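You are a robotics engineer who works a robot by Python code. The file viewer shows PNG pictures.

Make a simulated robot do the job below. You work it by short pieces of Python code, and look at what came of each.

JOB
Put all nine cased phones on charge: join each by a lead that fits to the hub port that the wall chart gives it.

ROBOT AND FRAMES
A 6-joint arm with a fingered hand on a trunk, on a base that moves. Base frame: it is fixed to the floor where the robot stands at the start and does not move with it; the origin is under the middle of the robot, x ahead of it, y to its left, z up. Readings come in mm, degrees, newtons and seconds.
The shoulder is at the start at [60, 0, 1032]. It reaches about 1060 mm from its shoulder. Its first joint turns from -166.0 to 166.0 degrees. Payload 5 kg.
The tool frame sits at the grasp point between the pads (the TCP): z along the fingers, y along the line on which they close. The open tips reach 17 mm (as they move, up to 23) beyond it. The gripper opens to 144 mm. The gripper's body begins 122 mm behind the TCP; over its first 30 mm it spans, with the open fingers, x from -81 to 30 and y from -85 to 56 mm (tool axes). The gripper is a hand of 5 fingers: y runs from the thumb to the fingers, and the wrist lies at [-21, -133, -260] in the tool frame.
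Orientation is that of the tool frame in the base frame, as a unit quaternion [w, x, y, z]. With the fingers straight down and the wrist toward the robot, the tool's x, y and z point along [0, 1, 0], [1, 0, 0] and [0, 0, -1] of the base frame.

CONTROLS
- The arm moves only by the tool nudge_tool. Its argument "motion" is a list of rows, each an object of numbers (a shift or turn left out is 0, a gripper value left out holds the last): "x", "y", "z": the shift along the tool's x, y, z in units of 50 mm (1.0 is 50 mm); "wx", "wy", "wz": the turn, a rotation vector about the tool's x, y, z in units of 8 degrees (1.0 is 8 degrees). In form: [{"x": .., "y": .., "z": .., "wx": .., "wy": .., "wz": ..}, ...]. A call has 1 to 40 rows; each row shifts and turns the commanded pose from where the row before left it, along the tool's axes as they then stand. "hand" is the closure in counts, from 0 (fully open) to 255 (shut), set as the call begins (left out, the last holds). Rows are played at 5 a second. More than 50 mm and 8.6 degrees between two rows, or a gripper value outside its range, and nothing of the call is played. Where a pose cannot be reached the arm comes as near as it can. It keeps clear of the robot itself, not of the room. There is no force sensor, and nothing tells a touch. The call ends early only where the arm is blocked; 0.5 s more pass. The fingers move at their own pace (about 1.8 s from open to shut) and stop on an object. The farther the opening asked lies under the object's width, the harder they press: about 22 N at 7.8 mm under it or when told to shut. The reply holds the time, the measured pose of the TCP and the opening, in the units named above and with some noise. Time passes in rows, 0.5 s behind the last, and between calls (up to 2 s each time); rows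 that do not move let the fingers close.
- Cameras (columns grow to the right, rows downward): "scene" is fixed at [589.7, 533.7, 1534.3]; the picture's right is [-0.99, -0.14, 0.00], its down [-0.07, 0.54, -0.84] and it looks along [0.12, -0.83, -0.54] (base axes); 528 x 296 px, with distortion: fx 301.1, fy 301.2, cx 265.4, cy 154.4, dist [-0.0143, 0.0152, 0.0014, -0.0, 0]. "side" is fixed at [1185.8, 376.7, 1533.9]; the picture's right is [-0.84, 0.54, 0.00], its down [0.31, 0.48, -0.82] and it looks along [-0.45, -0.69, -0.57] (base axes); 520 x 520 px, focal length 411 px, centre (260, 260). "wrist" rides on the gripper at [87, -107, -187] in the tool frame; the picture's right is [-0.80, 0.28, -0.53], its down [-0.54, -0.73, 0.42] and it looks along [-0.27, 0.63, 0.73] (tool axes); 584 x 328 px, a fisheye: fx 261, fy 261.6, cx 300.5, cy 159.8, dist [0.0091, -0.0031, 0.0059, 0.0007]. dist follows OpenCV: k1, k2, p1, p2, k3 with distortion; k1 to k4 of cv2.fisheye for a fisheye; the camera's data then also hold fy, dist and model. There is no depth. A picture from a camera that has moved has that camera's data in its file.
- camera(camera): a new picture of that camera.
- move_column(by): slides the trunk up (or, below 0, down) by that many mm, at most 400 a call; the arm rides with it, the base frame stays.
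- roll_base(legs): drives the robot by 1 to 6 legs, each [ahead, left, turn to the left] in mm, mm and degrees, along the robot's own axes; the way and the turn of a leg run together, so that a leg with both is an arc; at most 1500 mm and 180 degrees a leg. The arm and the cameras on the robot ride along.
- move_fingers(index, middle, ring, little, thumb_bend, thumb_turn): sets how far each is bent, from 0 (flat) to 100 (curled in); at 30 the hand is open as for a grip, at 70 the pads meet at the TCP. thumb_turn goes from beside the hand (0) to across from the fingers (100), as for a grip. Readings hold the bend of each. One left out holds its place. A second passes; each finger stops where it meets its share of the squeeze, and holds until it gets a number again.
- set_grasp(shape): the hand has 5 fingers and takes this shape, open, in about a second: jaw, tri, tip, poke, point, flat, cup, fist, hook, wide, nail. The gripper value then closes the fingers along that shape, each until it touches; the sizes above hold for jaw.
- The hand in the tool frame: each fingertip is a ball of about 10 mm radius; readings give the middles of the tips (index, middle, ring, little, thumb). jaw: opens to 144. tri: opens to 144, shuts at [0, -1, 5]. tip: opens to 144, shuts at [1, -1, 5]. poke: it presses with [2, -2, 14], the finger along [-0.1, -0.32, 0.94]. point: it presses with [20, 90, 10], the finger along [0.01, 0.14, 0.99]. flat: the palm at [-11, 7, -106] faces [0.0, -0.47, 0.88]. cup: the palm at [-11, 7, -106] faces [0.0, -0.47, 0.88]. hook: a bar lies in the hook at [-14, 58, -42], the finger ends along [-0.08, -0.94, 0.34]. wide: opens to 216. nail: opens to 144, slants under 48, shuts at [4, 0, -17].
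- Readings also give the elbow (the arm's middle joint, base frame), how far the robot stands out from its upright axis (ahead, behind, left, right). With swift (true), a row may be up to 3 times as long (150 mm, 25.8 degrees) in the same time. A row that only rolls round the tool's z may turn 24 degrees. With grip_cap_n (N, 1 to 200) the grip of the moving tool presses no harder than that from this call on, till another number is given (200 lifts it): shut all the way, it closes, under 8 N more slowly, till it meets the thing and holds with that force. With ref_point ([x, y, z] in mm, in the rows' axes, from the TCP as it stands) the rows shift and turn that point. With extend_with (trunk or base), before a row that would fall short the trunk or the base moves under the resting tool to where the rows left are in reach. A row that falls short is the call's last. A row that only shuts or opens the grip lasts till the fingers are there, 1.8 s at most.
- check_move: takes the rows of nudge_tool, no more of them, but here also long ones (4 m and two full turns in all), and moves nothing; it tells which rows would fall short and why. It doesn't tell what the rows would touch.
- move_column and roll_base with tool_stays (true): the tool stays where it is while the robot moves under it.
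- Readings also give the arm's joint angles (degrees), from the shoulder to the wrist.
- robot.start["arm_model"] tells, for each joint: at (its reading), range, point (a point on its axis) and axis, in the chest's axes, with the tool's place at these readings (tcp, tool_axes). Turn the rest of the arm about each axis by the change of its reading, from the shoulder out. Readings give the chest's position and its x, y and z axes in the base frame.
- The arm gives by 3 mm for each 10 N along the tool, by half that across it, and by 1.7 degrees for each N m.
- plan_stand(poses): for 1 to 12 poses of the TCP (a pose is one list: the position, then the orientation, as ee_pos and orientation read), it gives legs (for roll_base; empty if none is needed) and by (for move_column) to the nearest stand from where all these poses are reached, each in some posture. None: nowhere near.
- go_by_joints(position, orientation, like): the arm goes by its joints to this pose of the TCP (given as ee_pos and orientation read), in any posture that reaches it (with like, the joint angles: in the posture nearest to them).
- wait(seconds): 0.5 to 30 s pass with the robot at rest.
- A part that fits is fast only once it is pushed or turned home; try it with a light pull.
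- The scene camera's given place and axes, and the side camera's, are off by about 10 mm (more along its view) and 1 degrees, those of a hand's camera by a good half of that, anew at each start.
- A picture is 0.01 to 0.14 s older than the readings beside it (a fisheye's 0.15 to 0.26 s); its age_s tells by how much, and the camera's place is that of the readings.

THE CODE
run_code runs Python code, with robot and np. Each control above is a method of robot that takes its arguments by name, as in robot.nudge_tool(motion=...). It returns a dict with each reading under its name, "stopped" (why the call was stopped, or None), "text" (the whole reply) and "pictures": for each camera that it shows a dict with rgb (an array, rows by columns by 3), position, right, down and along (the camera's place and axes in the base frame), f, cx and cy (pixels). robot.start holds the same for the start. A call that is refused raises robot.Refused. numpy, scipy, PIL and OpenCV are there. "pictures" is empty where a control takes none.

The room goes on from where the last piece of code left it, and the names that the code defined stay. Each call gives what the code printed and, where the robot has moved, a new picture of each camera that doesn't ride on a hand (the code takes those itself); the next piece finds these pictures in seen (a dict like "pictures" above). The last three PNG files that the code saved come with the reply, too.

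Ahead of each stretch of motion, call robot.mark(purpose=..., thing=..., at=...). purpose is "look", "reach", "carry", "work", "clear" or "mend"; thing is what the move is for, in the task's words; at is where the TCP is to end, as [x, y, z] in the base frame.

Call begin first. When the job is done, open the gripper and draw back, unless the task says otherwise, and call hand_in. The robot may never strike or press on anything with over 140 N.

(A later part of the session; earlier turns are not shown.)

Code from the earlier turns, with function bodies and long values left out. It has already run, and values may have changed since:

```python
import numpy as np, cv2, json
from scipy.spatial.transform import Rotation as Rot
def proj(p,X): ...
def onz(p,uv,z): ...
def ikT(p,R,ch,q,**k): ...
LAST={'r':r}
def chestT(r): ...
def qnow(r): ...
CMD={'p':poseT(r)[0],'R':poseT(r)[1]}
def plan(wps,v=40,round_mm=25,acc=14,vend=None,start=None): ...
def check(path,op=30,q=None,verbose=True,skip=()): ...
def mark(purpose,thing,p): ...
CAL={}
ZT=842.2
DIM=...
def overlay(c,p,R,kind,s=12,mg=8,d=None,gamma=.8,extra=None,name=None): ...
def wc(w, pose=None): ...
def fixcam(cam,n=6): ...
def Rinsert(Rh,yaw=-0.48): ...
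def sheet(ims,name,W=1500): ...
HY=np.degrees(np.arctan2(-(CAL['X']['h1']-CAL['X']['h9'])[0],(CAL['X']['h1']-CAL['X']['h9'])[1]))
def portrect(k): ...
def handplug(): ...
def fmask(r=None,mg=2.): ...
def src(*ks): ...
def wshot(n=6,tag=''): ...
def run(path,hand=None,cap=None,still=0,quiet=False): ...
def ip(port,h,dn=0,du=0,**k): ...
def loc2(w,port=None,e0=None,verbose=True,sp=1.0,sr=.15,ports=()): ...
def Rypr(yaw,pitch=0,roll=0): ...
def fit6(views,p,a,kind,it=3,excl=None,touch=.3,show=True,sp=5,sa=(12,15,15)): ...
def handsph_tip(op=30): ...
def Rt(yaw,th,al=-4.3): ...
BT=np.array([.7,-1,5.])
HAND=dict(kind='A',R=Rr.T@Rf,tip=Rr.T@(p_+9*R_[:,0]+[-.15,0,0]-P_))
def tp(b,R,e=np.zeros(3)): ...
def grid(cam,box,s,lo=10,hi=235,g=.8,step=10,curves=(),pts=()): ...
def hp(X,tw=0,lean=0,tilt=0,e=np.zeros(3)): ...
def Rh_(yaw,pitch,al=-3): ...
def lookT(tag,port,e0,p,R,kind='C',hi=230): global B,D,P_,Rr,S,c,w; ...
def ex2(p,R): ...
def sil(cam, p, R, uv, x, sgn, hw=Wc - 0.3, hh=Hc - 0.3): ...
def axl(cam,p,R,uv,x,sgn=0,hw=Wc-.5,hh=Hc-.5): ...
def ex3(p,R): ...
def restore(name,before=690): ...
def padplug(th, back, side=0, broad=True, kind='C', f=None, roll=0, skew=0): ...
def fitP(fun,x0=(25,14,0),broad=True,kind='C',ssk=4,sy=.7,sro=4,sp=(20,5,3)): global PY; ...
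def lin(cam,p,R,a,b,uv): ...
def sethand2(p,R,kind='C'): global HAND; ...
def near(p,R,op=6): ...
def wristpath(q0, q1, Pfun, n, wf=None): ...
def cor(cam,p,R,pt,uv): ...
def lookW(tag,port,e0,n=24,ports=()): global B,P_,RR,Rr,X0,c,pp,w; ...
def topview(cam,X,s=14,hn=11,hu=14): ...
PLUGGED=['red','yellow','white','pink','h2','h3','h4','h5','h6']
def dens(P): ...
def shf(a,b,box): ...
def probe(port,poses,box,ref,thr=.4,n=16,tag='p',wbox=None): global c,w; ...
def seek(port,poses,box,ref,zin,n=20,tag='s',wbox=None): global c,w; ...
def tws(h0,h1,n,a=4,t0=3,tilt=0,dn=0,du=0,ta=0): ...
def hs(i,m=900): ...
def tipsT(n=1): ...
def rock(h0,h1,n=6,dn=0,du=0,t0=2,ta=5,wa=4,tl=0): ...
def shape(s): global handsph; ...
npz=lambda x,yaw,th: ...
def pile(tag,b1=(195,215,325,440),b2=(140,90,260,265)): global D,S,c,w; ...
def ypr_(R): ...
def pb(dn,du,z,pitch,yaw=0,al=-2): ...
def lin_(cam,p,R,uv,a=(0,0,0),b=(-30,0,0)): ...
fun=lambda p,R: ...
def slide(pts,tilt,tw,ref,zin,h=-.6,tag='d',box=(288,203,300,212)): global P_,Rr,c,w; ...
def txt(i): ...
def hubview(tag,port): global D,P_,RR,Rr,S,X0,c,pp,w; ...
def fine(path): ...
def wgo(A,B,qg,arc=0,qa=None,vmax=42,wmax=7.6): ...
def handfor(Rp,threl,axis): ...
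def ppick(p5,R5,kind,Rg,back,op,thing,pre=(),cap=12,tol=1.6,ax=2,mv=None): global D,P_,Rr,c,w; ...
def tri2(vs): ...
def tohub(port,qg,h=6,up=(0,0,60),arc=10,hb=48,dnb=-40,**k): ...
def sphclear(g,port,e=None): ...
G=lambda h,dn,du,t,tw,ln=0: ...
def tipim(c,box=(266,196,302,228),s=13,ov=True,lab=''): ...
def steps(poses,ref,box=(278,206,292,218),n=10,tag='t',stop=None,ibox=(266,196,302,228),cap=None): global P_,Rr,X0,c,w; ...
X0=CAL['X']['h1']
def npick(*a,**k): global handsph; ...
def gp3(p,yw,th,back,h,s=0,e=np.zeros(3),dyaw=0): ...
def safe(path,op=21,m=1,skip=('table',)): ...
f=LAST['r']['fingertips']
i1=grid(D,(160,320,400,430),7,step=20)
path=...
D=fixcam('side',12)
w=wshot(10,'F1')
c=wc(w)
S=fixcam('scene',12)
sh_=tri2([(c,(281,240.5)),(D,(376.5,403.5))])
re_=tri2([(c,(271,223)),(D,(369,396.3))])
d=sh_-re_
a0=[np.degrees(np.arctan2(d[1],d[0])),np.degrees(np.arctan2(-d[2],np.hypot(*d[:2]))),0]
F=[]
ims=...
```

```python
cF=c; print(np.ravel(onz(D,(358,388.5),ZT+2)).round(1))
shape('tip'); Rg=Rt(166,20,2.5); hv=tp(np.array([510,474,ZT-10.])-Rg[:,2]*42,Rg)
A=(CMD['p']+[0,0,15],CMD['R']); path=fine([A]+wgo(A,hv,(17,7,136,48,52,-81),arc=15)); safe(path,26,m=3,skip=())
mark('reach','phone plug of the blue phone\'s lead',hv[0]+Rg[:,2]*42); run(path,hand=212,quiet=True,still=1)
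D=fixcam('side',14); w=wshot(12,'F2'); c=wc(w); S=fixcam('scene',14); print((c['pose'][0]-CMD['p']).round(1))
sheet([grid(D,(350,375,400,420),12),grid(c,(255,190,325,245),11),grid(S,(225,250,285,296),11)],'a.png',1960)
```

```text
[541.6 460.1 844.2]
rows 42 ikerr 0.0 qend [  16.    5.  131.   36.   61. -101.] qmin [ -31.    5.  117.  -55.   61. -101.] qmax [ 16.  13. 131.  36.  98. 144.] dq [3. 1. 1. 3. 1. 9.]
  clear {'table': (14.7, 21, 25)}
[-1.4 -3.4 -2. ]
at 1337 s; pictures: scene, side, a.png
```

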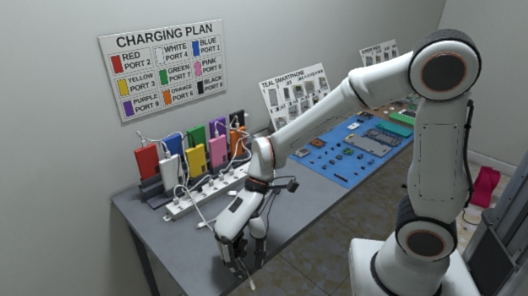

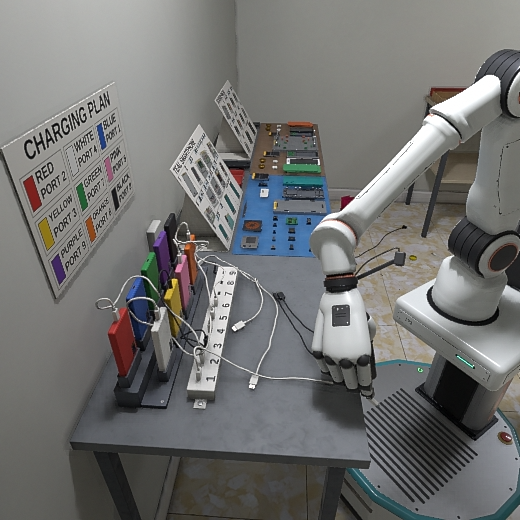

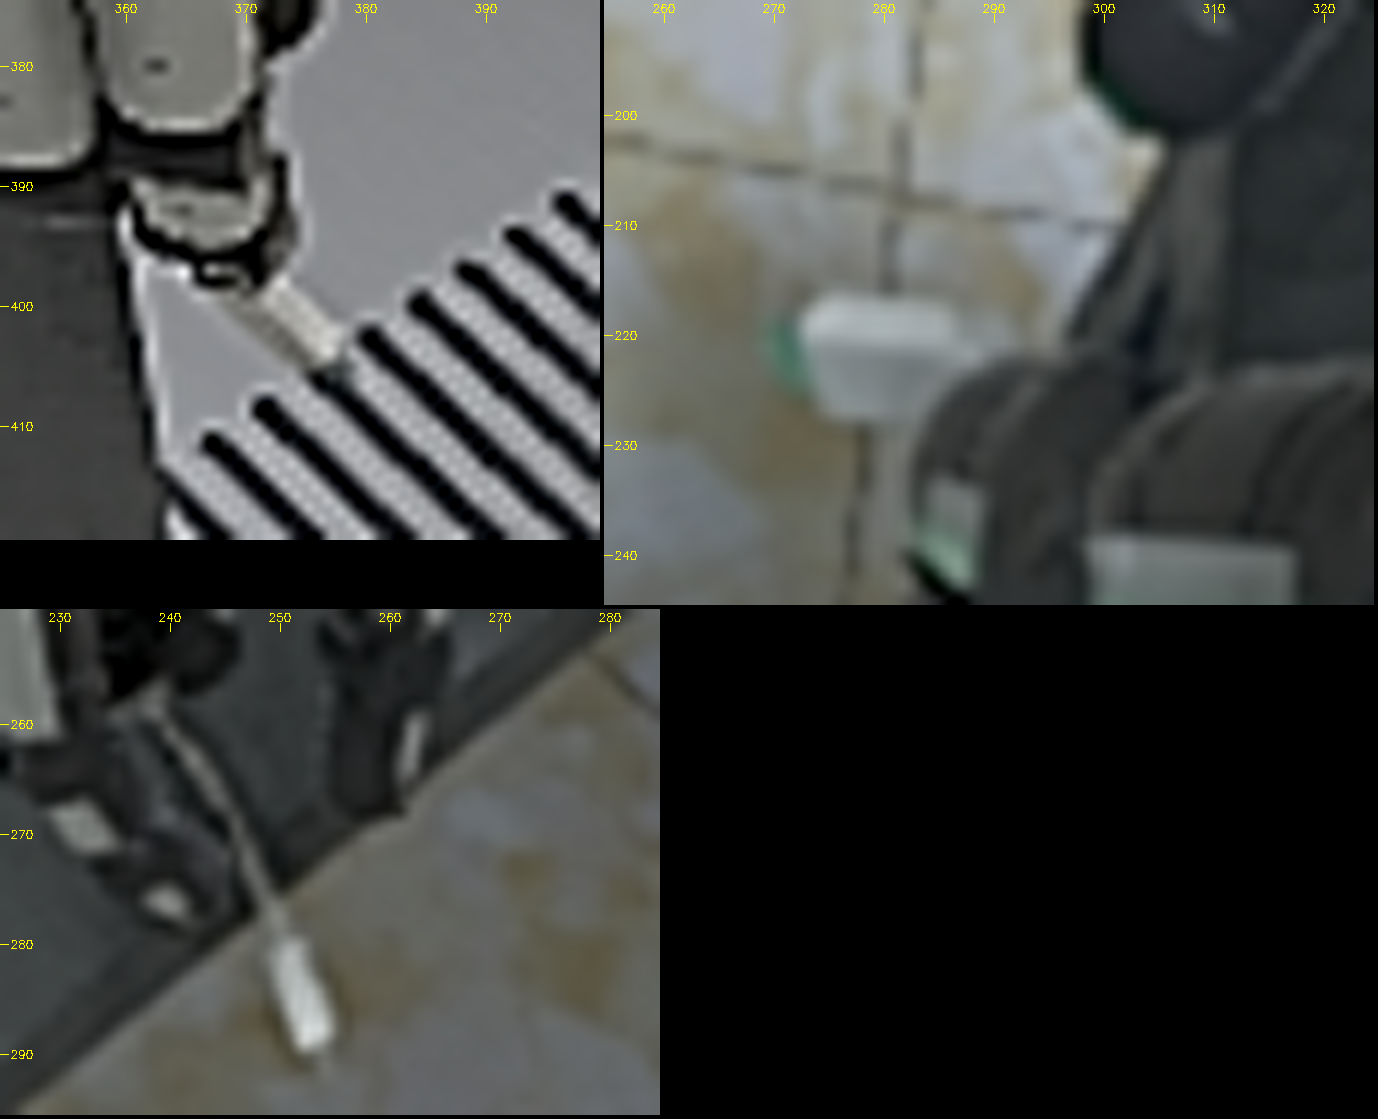

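```python
sh_=tri2([(c,(273.5,221.8)),(cF,(280.5,240)),(D,(376,404)),(S,(253.2,289))]); re_=tri2([(c,(287.5,222.5)),(cF,(270.3,222.5)),(S,(250.8,279.8))]); d=sh_-re_
a0=[np.degrees(np.arctan2(d[1],d[0])),np.degrees(np.arctan2(-d[2],np.hypot(*d[:2]))),-78]; print(a0,np.linalg.norm(d))
p5,a5=fit6([c,cF],sh_,a0,'C',excl=fmask(),touch=1e3,show=False,sp=1.5,sa=(4,4,12)); R5=Rypr(*a5)
sheet([overlay(x,p5,R5,'C',s=s_,mg=5) for x,s_ in ((c,12),(cF,10),(D,14),(S,14))],'a.png',1500)
ax=R5[:,2]*np.sign(R5[1,2]); print('normal',ax.round(2)); best=None
for thr in (55,50,45,40):
    for dr in (0,-8,-15):
      ax2=Rot.from_rotvec(np.radians(dr)*R5[:,0]).apply(ax); Rg=handfor(R5,thr,ax2); g=tp(p5-R5[:,0]*13,Rg); e_,wo,qs=check([g],18,verbose=False); print(thr,dr,wo['table'][:2],end=' | ')
      if best is None and wo['table'][0]>2.5: best=(thr,dr,Rg)
print(best)
```

```text
tri [503.4 476.1 815.8] [-0.4 -0.4 -0.1 -1.1 -0.   0.8 -0.5  0.5]
tri [519.4 470.6 832.3] [ 1.7  0.8  1.6  0.9 -0.8  0.5]
[np.float64(160.8384512255508), np.float64(44.24163003500209), -78] 23.6224634157836
fit6 [504.8 475.2 815.1] h -27.1 ypr [164.7  42.9 -62.5] rms 9.6 low -34.6
normal [ 0.54  0.77 -0.34]
55 0 (-10.2, 3) | 55 -8 (-7.0, 3) | 55 -15 (-3.4, 3) | 50 0 (-8.3, 3) | 50 -8 (-4.9, 3) | 50 -15 (-1.3, 3) | 45 0 (-6.3, 3) | 45 -8 (-2.9, 3) | 45 -15 (0.8, 3) | 40 0 (-4.3, 3) | 40 -8 (-0.8, 3) | 40 -15 (2.8, 3) | (40, -15, array([[-0.89,  0.45,  0.03],
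       [ 0.44,  0.89, -0.1 ],
       [-0.07, -0.08, -0.99]]))
at 1337 s; pictures: a.png
```

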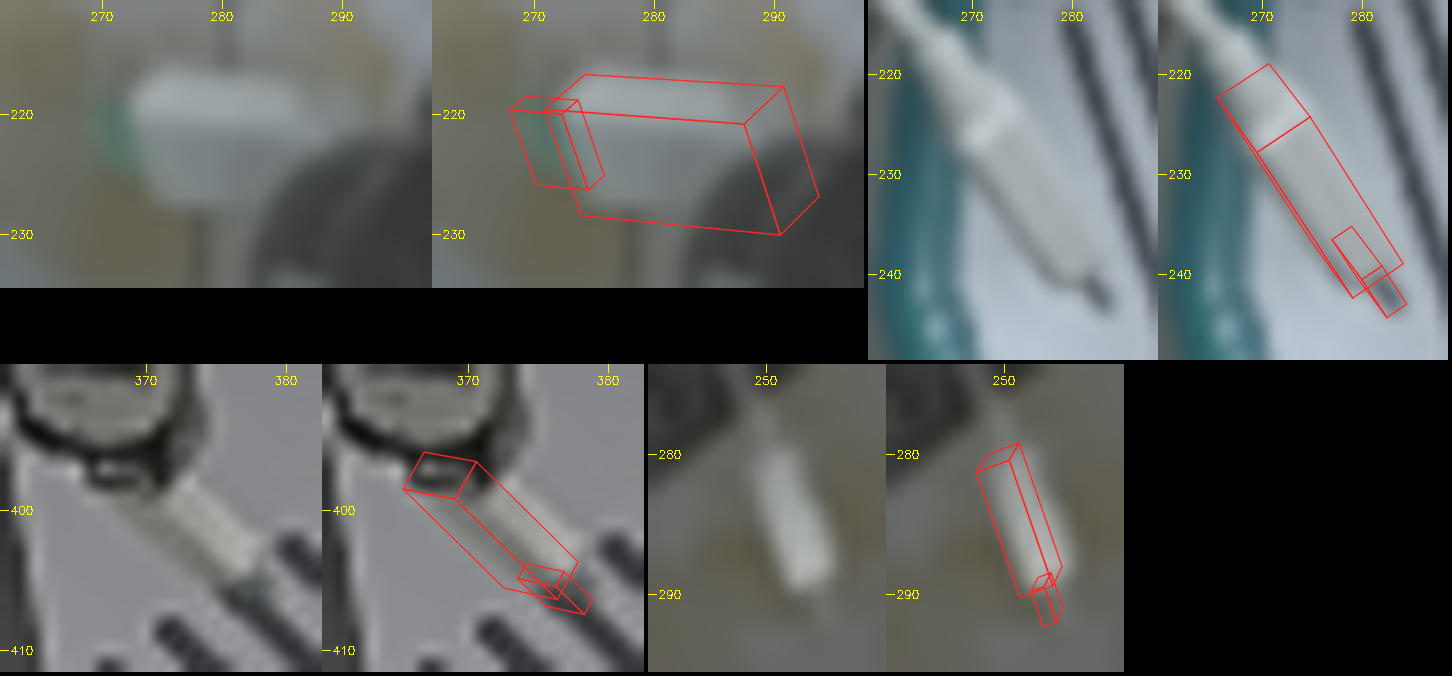

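```python
_safe=safe
def safe(path,op=21,m=1,skip=('table',)): return _safe(path,min(op,18),-3.5,skip)
p5=p5+[-.3,.4,.3]; R5=Rypr(164,41.5,-64); ax=R5[:,2]*np.sign(R5[1,2]); Rg=handfor(R5,52,Rot.from_rotvec(np.radians(-16)*R5[:,0]).apply(ax))
ppick(p5,R5,'C',Rg,13.5,222,'phone plug of the blue phone\'s lead',ax=1,cap=11); safe=_safe
print(qnow(LAST['r'])); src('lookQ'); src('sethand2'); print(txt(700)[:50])
```

```text
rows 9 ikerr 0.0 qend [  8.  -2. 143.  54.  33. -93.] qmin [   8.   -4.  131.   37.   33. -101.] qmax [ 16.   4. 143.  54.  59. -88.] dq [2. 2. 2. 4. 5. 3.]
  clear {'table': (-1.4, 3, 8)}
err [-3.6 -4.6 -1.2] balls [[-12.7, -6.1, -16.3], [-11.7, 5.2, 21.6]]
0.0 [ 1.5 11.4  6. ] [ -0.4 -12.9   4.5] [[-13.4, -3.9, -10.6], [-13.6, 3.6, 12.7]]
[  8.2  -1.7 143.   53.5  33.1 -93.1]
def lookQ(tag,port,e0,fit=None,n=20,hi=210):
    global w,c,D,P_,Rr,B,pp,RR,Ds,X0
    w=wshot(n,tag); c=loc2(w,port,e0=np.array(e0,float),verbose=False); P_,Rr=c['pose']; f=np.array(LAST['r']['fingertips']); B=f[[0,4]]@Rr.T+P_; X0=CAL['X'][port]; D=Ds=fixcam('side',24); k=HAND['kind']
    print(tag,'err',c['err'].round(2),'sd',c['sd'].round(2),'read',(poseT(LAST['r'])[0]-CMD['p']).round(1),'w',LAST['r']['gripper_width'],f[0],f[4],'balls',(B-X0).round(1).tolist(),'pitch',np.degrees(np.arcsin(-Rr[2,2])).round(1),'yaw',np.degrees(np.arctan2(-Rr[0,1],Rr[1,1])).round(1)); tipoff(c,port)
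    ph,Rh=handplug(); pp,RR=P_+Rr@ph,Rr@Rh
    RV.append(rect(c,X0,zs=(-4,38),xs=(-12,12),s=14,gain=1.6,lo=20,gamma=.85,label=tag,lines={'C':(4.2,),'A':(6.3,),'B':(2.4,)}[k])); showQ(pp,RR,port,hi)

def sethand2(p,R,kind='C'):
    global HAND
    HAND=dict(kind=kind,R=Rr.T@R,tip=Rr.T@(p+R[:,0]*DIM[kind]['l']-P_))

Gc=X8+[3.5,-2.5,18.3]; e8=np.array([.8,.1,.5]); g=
at 1342 s; pictures: scene, side, p.png
```

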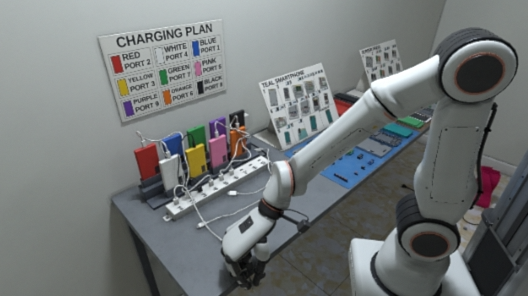

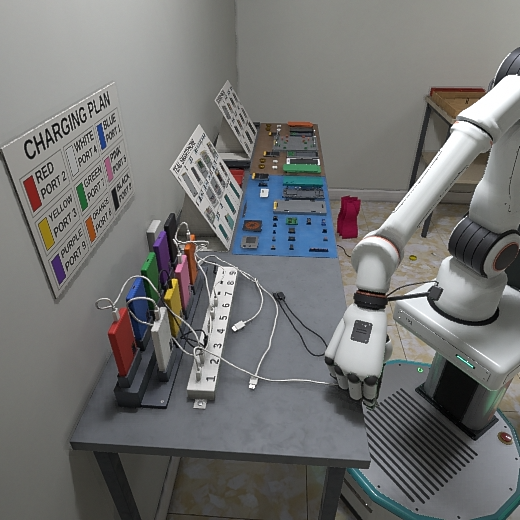

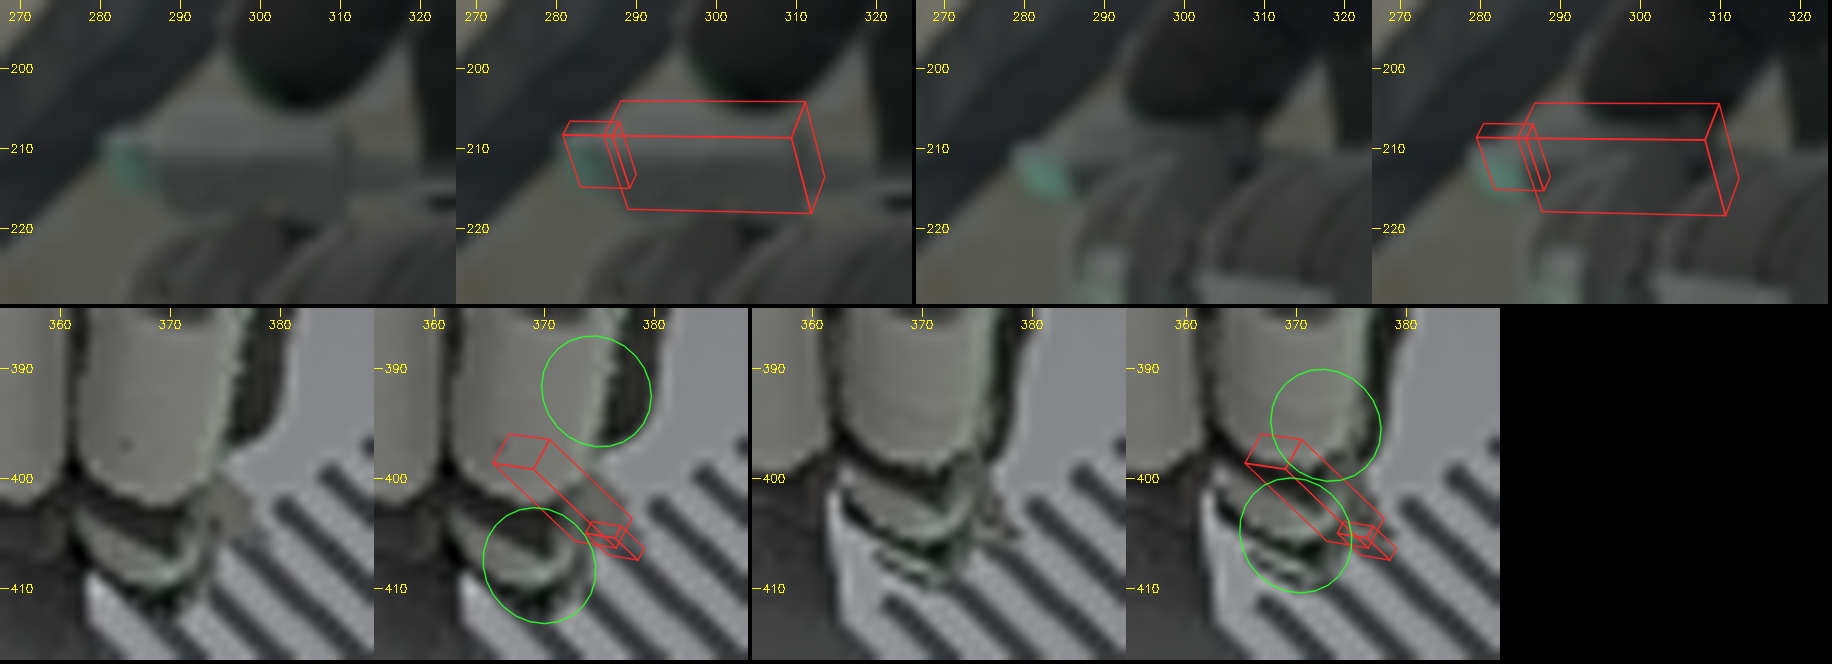

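```python
def setnom(th,back,side=0,broad=True,kind='C'):
    global HAND
    f=np.array(LAST['r']['fingertips']); y=f[0]-f[4]; y/=np.linalg.norm(y); m=f[[0,4]].mean(0); x=np.array([np.cos(np.radians(th)),0,np.sin(np.radians(th))]); x-=y*(x@y); x/=np.linalg.norm(x); s=np.cross(x,y)
    HAND=dict(kind=kind,R=np.c_[x,s,-y] if broad else np.c_[x,-y,-s],tip=m+x*(back+DIM[kind]['l'])+s*side)
setnom(52,13.5); port='blue'; ERR=np.array([0,-1.,0]); ch=chestT(LAST['r']); B=ip('blue',42,dn=-3)
for qg in ([0,30,70,-60,90,90],[0,30,70,60,90,-90],[0,30,70,120,-90,-90],[0,30,70,-30,60,0]):
    q,e_,_=ikT(*B,ch,np.array(qg,float)); print(q.round(0),round(e_,1))
q1,_,_=ikT(*B,ch,np.array([0,30,70,-60,90,90.])); check([ip('blue',h) for h in (40,0,-7)],6,q=q1)
A=(CMD['p']+[5,0,45],CMD['R']); B0=ip('blue',75,dn=-70,du=25)
path=fine(plan([A],v=20,acc=8,vend=10)+wgo(A,B0,q1,arc=45)+plan([ip('blue',62,dn=-15,du=4),B],start=B0,v=20,acc=10,vend=4,round_mm=15)); qs=safe(path,6,m=5,skip=('table',))
print([(p_+R_@BT).round(0).tolist() for p_,R_ in path[::5]],[np.round(R_@HAND['R'][:,0],1).tolist() for p_,R_ in path[::5]])
mark('carry','phone plug to the blue phone',ip('blue',3)[0]); run(path,still=1,quiet=True)
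w=wshot(14,'b0'); c=loc2(w,'blue',e0=ERR); D=fixcam('side',16); S=fixcam('scene',12); P_,Rr=c['pose']; ph,Rh=handplug(); pp,RR=P_+Rr@ph,Rr@Rh; print(LAST['r']['fingertips'][0],LAST['r']['fingertips'][4])
sheet([grid(c,(225,175,335,260),8,g=.7,curves=[portrect('blue')]),grid(D,(90,240,175,330),8,curves=[portrect('blue')]),overlay(c,pp,RR,'C',s=14,mg=6),overlay(D,pp,RR,'C',s=14,mg=6)],'a.png',1960)
```

```text
[  7.  48.  38. -79.  89.   0.] 0.0
[  7.  48.  38. -79.  89.   0.] 0.0
[   7.   48.   38.  154.  -89. -127.] 0.0
[  7.  48.  38. -79.  89.   0.] 0.0
rows 3 ikerr 0.0 qend [  7.  47.  46. -78.  83.   9.] qmin [  7.  47.  37. -78.  83.   0.] qmax [  7.  49.  46. -78.  89.   9.] dq [0. 1. 8. 0. 5. 7.]
  clear {'wall': (21.1, 54, 0), 'front': (47.5, 11, 2), 'back': (0.8, 11, 2)}
rows 30 ikerr 0.0 qend [  7.  48.  38. -79.  89.   0.] qmin [  2.  -7.  38. -81.  34. -91.] qmax [ 11.  48. 142.  52.  92.   4.] dq [1. 4. 7. 9. 4. 6.]
  clear {'table': (1.6, 1, 0), 'wall': (24.1, 54, 29), 'back': (49.2, 11, 29)}
[[516.0, 476.0, 833.0], [532.0, 474.0, 882.0], [636.0, 459.0, 978.0], [785.0, 436.0, 1076.0], [904.0, 418.0, 1118.0], [955.0, 404.0, 1119.0]] [[-0.7, 0.2, -0.7], [-0.7, 0.2, -0.7], [-0.7, 0.1, -0.7], [-0.5, 0.1, -0.9], [-0.1, 0.0, -1.0], [0.0, -0.0, -1.0]]
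loc-cmd [-1.2  -0.76 -1.33] [-0.36  0.34  0.44] read-cmd [-0.81 -0.79 -3.35] sd [0.32 0.3  0.37] {'redL0': -0.4, 'redL1': 0.4, 'redR0': 0.5, 'redR1': 0.5, 'redT': 0.1, 'blueL0': 0.2, 'blueL1': 0.4, 'blueR0': -0.3, 'blueR1': -1.2, 'blueT': 0.1, 'greenR1': -0.0, 'greenT': -0.1, 'purpleR0': -0.2, 'purpleR1': -0.2, 'blackR0': 0.1, 'blackR1': 0.3, 'blackT': 0.1, 'whiteL0': -0.2, 'whiteL1': -0.3, 'whiteR0': -0.3, 'whiteR1': -0.2, 'whiteT': -0.1, 'yellowR0': -0.1, 'yellowR1': -0.0, 'yellowT': -0.3, 'pinkR0': -0.2, 'pinkR1': -0.1, 'pinkT': -0.0, 'orangeR0': -0.0, 'orangeR1': 0.4, 'orangeT': 0.2, 'h2bF': 0.1, 'h2bN': 1.0, 'h3bF': 0.1, 'h3bN': 0.1, 'h4bF': 0.5, 'h4bN': 0.2, 'h5bF': -0.1, 'h5bN': 0.9, 'h6bN': 0.2, 'h1bN': 0.1, 'hub180': 0.1, 'hub260': -0.0, 'hub340': 0.1, 'hub420': 0.0} {}
[1.8, 9.6, 5.6] [1.0, -13.3, 3.3]
at 1349 s; pictures: scene, side, a.png
```

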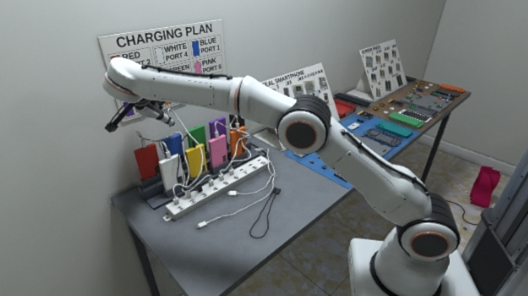

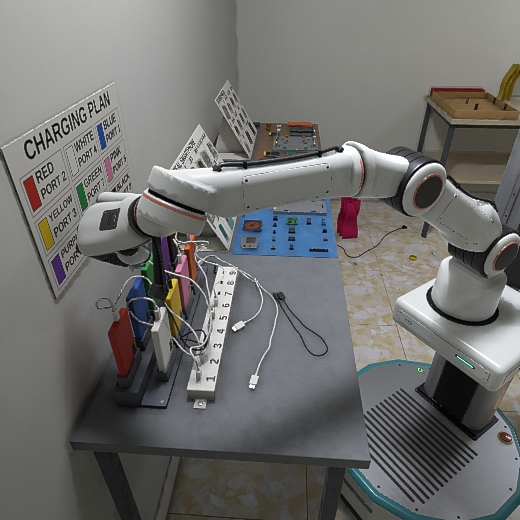

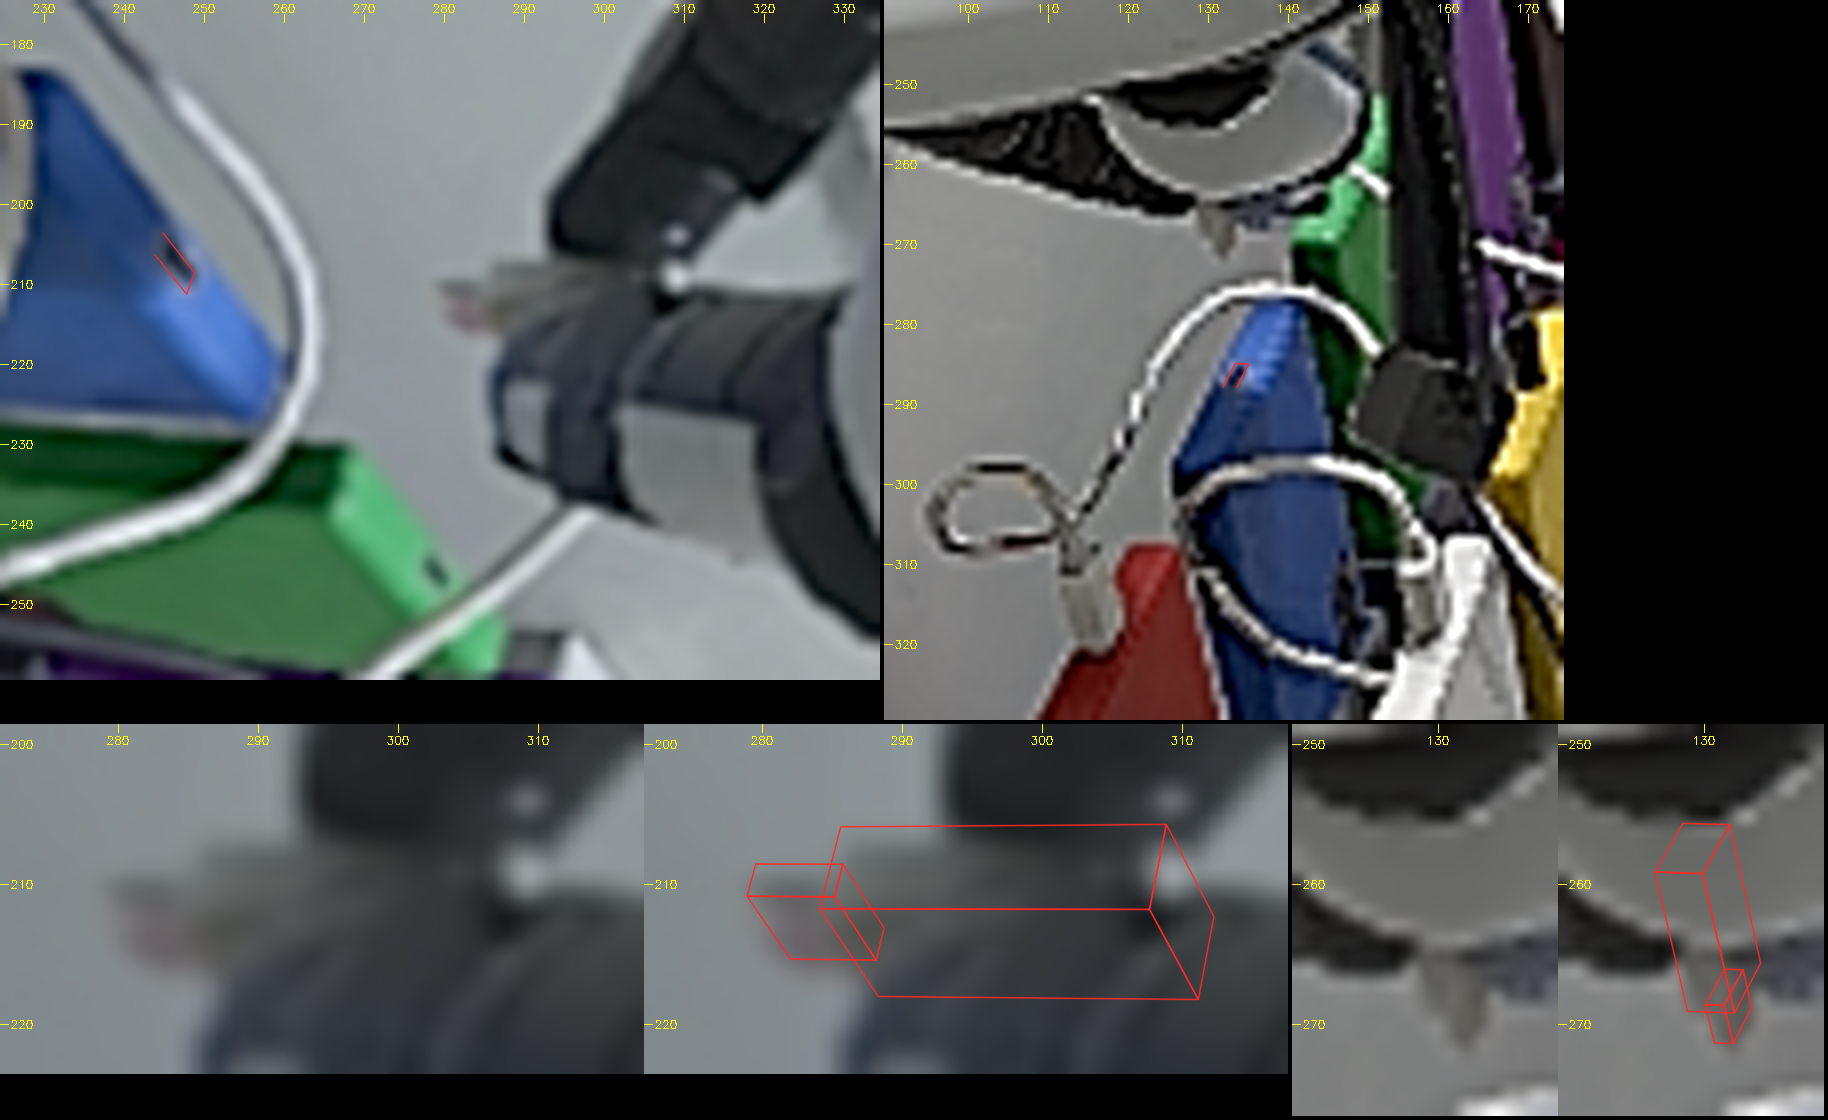

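```python
setnom(52,13.5); ERR=np.array([-1.1,-.8,-1.5])
def phv(tag,n=14,ib=(268,198,300,224)):
    global w,c,D,P_,Rr,pp,RR,X0
    w=wshot(n,tag); c=loc2(w,port,e0=ERR,verbose=False); D=fixcam('side',20); P_,Rr=c['pose']; X0=CAL['X'][port]; ph,Rh=handplug(); pp,RR=P_+Rr@ph,Rr@Rh; f=LAST['r']['fingertips']
    print(tag,'tip',(P_+Rr@HAND['tip']-X0).round(1),'err',c['err'].round(1),f[0],f[4]); x,y=proj(D,X0)[0].astype(int); b=(x-9,y-14,x+10,y+7); d=DIM[HAND['kind']]; T=P_+Rr@HAND['tip']
    q=[T+RR@[0,i*d['w']/2,j*d['h']/2] for i,j in((1,1),(1,-1),(-1,-1),(-1,1),(1,1))]
    return [tipim(c,ib,s=16,ov=False,lab=tag),tipim(c,ib,s=16),grid(D,b,20,lo=10,hi=200,g=.8),grid(D,b,20,lo=10,hi=200,g=.8,curves=[portrect(port),q])]
path=plan([ip('blue',18,dn=-2),ip('blue',4)],v=14,acc=7,vend=3,round_mm=8); run(path,still=1,quiet=True)
sheet(phv('b1')+[grid(c,(255,175,335,250),7,g=.7)],'a.png',1960)
```

```text
b1 tip [-1.1 -0.4  5. ] err [-2.2 -1.  -0.5] [1.8, 9.6, 5.6] [1.0, -13.3, 3.3]
at 1350 s; pictures: scene, side, a.png
```

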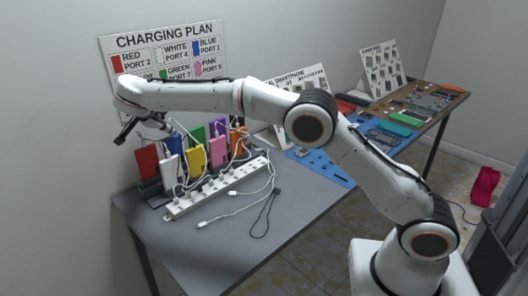

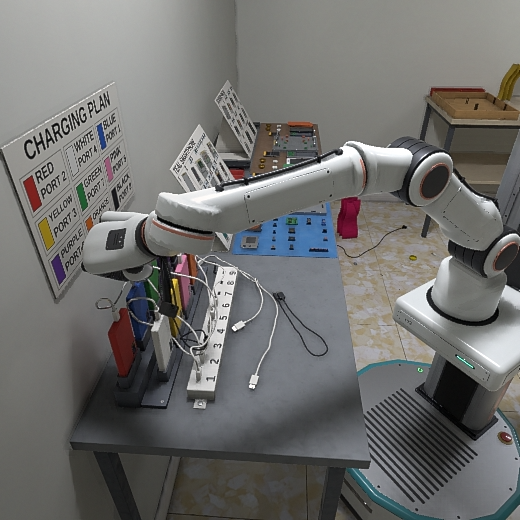

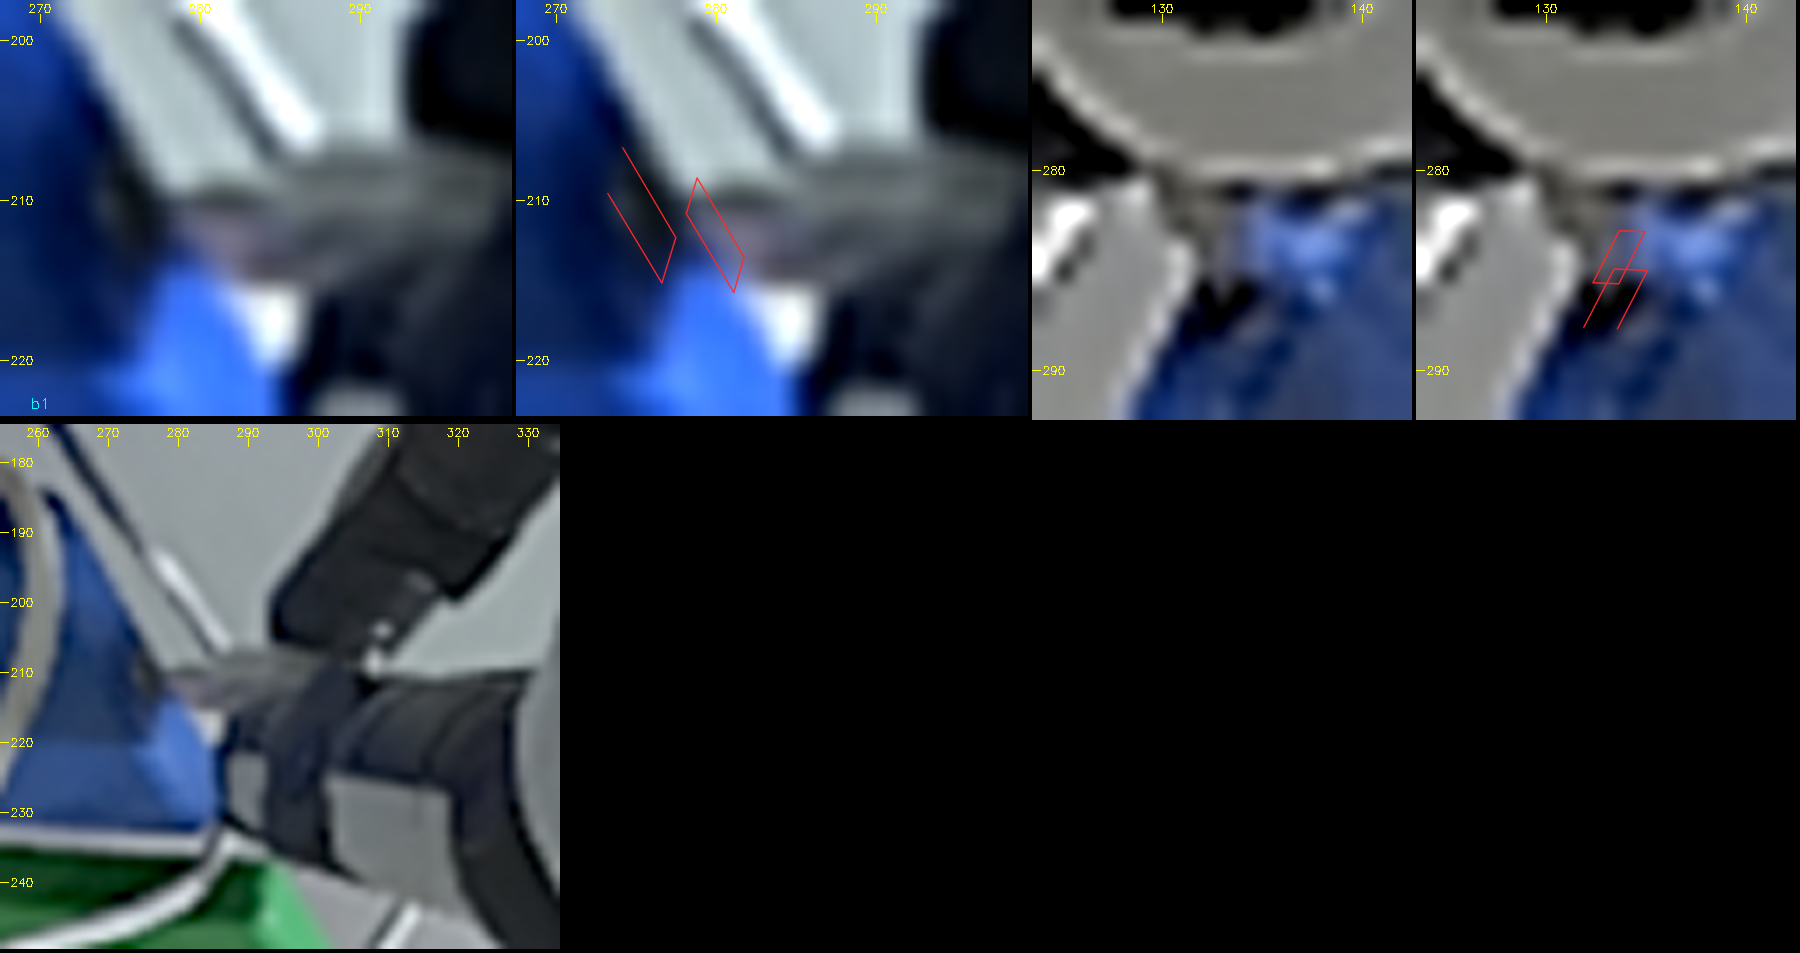

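```python
ERR=np.array([-2.0,-1.0,-.7]); mark('work','phone plug into the blue phone',G(-6.5,0,0,0,0)[0])
out=steps([[G(3,.1,.8,5,0),G(1.8,.2,1,9,0)],[G(.8,.2,1,9,1.5),G(0,.2,1,9,0)],[G(-.6,.2,.4,9,-1.5),G(-1,.2,-.6,9,0)],[G(-1.4,.2,-.7,4,1.5),G(-2,.2,-.4,0,0)]],'b1',box=(284,205,296,216),tag='e',ibox=(268,200,296,222),stop=lambda o,d,s:np.hypot(*s)>1.5)
```

```text
0 tip [-0.7  0.2  3.1] derr [-0.8 -0.6  1.3] px [0.5 0.5] read-ERR [ 0.1  0.5 -0.7] w 0.0 [1.8, 9.6, 5.6] [1.0, -13.3, 3.3]
1 tip [0.1 1.4 1.4] derr [0.  0.5 1.4] px [0.5 0.7] read-ERR [ 1.   1.7 -0.6] w 0.0 [1.8, 9.6, 5.6] [0.3, -12.5, 4.3]
2 tip [0.1 0.8 0.3] derr [-0.1  1.4  1.3] px [0.5 0. ] read-ERR [1.  1.1 0.1] w 0.0 [1.8, 9.6, 5.6] [0.3, -12.5, 4.3]
3 tip [ 0.1  0.1 -0.2] derr [-0.   0.5  1.8] px [1.1 0.4] read-ERR [ 0.6  1.3 -0.1] w 0.0 [1.6, 10.7, 6.2] [0.3, -12.5, 4.3]
at 1354 s; pictures: scene, side, a.png
```

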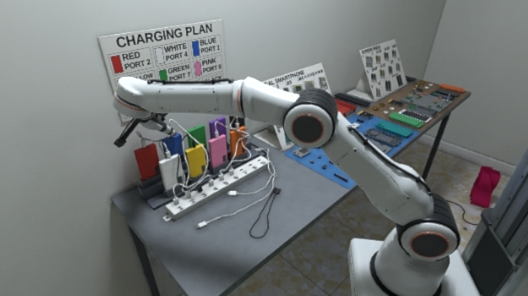

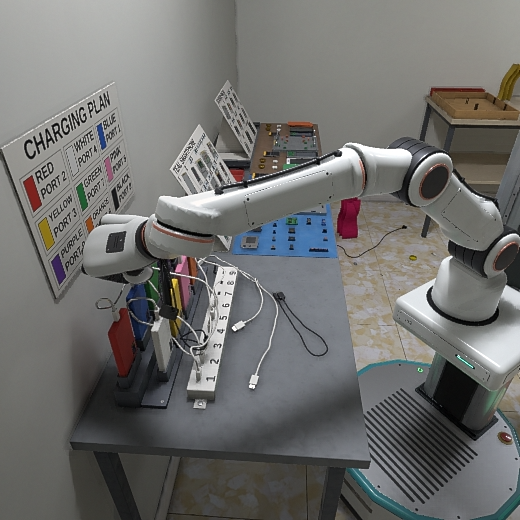

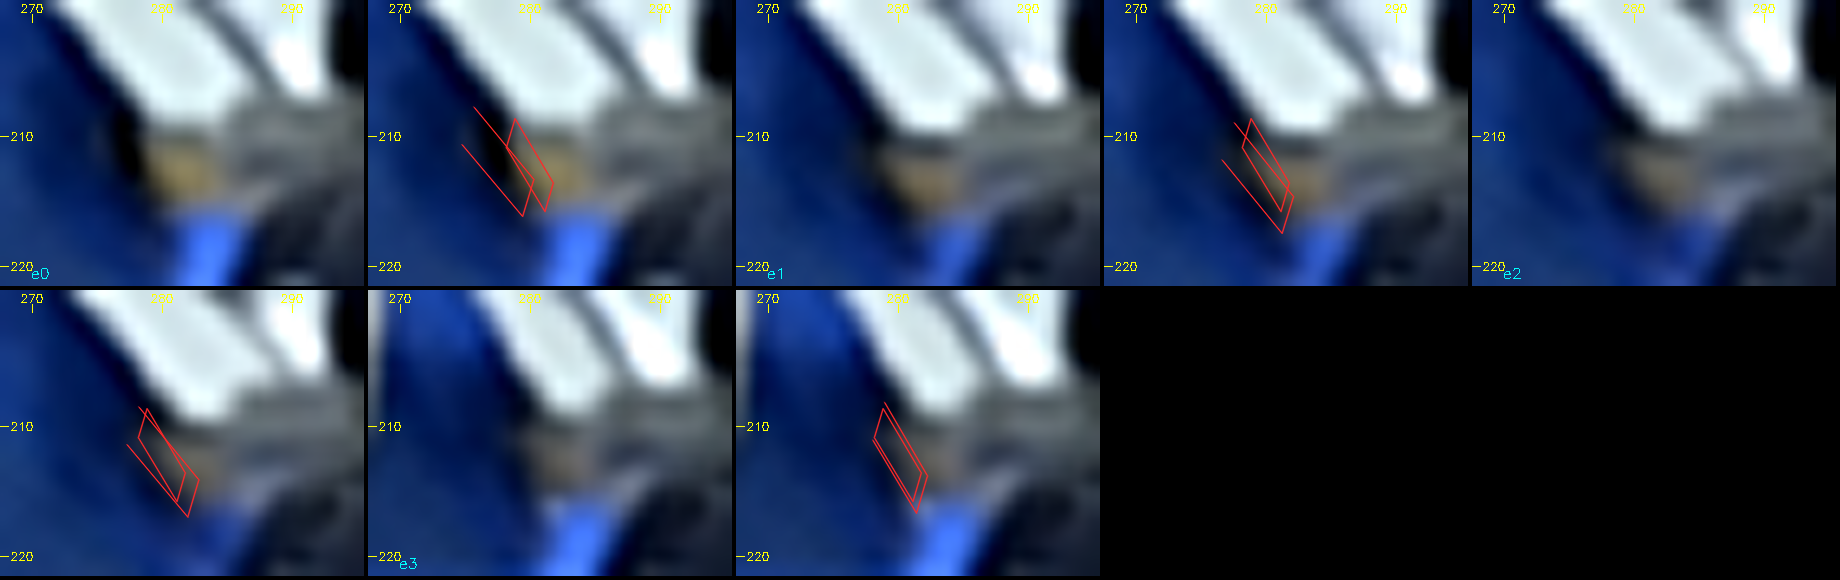

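```python
ERR=np.array([-1.8,-.3,0.]); 
out=steps([rock(-1.5,-4.5,5,.1,0,t0=0,ta=4,wa=4),rock(-4.5,-7.5,6,.1,0,t0=0,ta=4,wa=4)],'b1',box=(284,205,296,216),tag='f',cap=15,ibox=(268,198,304,224),stop=lambda o,d,s:s[0]>3.2)
```

```text
0 tip [ 0.4  0.2 -1.5] derr [0.3 0.3 2.9] px [-0.2  0.1] read-ERR [ 1.3  1.2 -0.2] w 0.9 [3.2, 10.2, 5.8] [0.6, -12.2, 3.8]
1 tip [ 0.8  0.8 -2.9] derr [0.7 0.8 4.6] px [-0.1  0.1] read-ERR [0.8 0.6 3.2] w 0.5 [3.2, 10.2, 5.8] [0.6, -12.2, 3.8]
at 1357 s; pictures: scene, side, a.png
```

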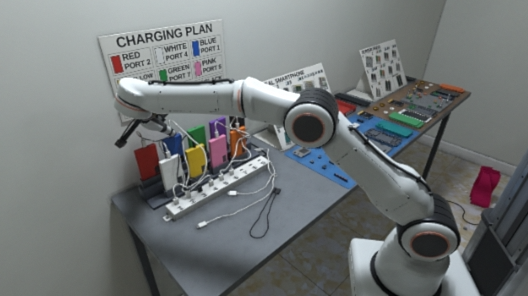

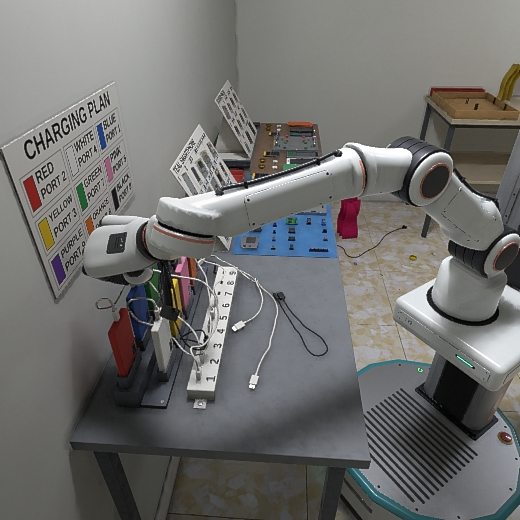

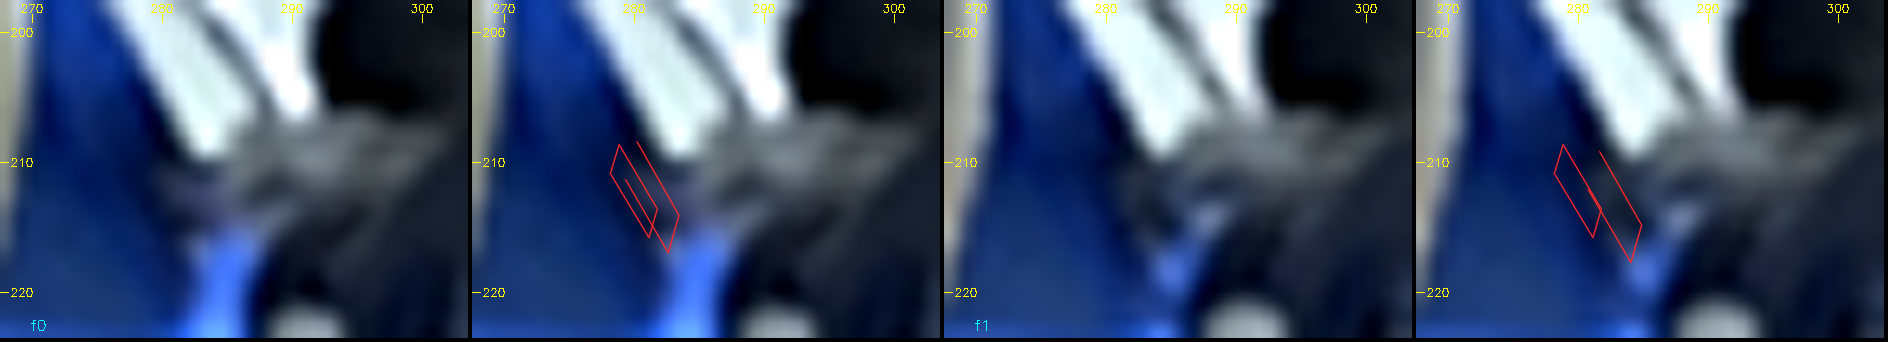

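```python
out=steps([rock(-7.5,-11,6,-.2,-.3,t0=0,ta=4,wa=4),rock(-11,-13.5,6,-.2,-.3,t0=0,ta=3,wa=3)],'b1',box=(289,205,302,214),tag='g',ibox=(268,198,304,224))
```

```text
0 tip [ 0.1  1.  -6.3] derr [0.2 1.3 4.7] px [-1.  -0.7] read-ERR [0.6 1.2 3.1] w 1.1 [3.2, 10.2, 5.8] [1.1, -11.7, 3.7]
1 tip [-0.3  1.5 -9.2] derr [-0.1  1.8  4.3] px [-0.6 -0.7] read-ERR [-0.   1.6  5.5] w 0.1 [3.2, 10.2, 5.8] [1.1, -11.7, 3.7]
at 1360 s; pictures: scene, side, a.png
```

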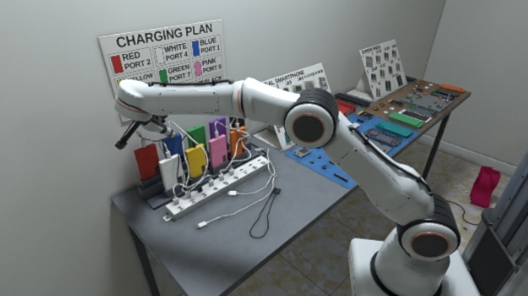

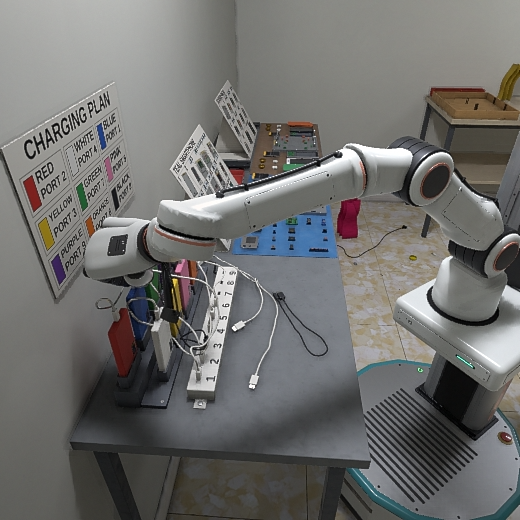

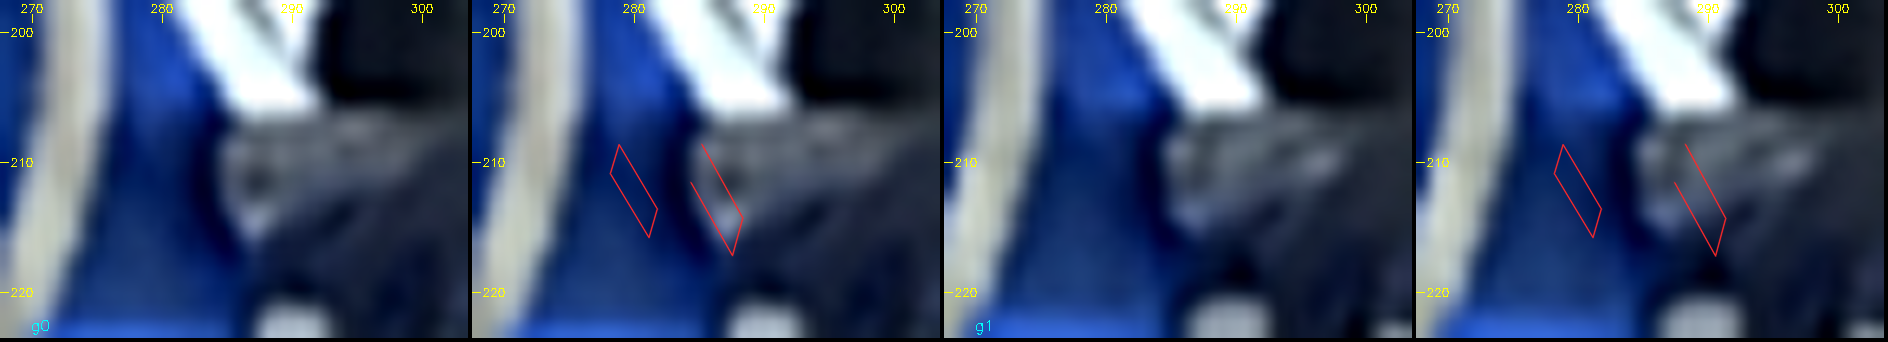

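```python
out=steps([[G(-9,-.2,-.2,0,0),G(-6.5,0,0,0,0),G(-4.6,0,0,0,0)]],'b1',box=(289,205,302,214),tag='h',ibox=(268,198,304,224),cap=12)
run([G(-6,0,0,0,0)],hand=218,still=2,quiet=True); p0,R0=CMD['p'].copy(),CMD['R'].copy()
path=plan([(p0-R0[:,2]*30,R0),(p0-R0[:,2]*62+[-12,0,8],R0)],v=22,acc=8,round_mm=12); safe(path,22,m=-1); mark('clear','phone plug in the blue phone',path[-1][0]); run(path,quiet=True,still=1)
w=wshot(14,'bdone'); c=loc2(w,'blue',e0=ERR,verbose=False); D=fixcam('side',20); S=fixcam('scene',16); X0=CAL['X']['blue']; Rv_=Rinsert(np.eye(3),HY); PLUGGED.append('blue')
sheet([overlay(c,X0,Rv_,'C',s=11,mg=8,gamma=.8),overlay(D,X0,Rv_,'C',s=16,mg=6,gamma=1),grid(c,(215,170,335,270),6),grid(D,(170,240,340,400),6,step=20),grid(S,(140,105,300,235),6,step=20)],'b.png',1960)
```

```text
0 tip [-1.2  1.1 -5.1] derr [-1.1  1.2 -0.5] px [-0.6 -1. ] read-ERR [ 0.1  1.2 -2.6] w 0.2 [2.9, 9.9, 6.1] [1.4, -12.9, 5.7]
rows 6 ikerr 0.0 qend [  4.  47.  39. -79.  88.   0.] qmin [  4.  45.  39. -79.  79.   0.] qmax [  7.  47.  50. -77.  88.   9.] dq [1. 1. 3. 1. 3. 3.]
  clear {'wall': (23.6, 54, 0), 'front': (49.2, 11, 0), 'back': (7.5, 11, 0)}
at 1364 s; pictures: scene, side, a.png, b.png
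```

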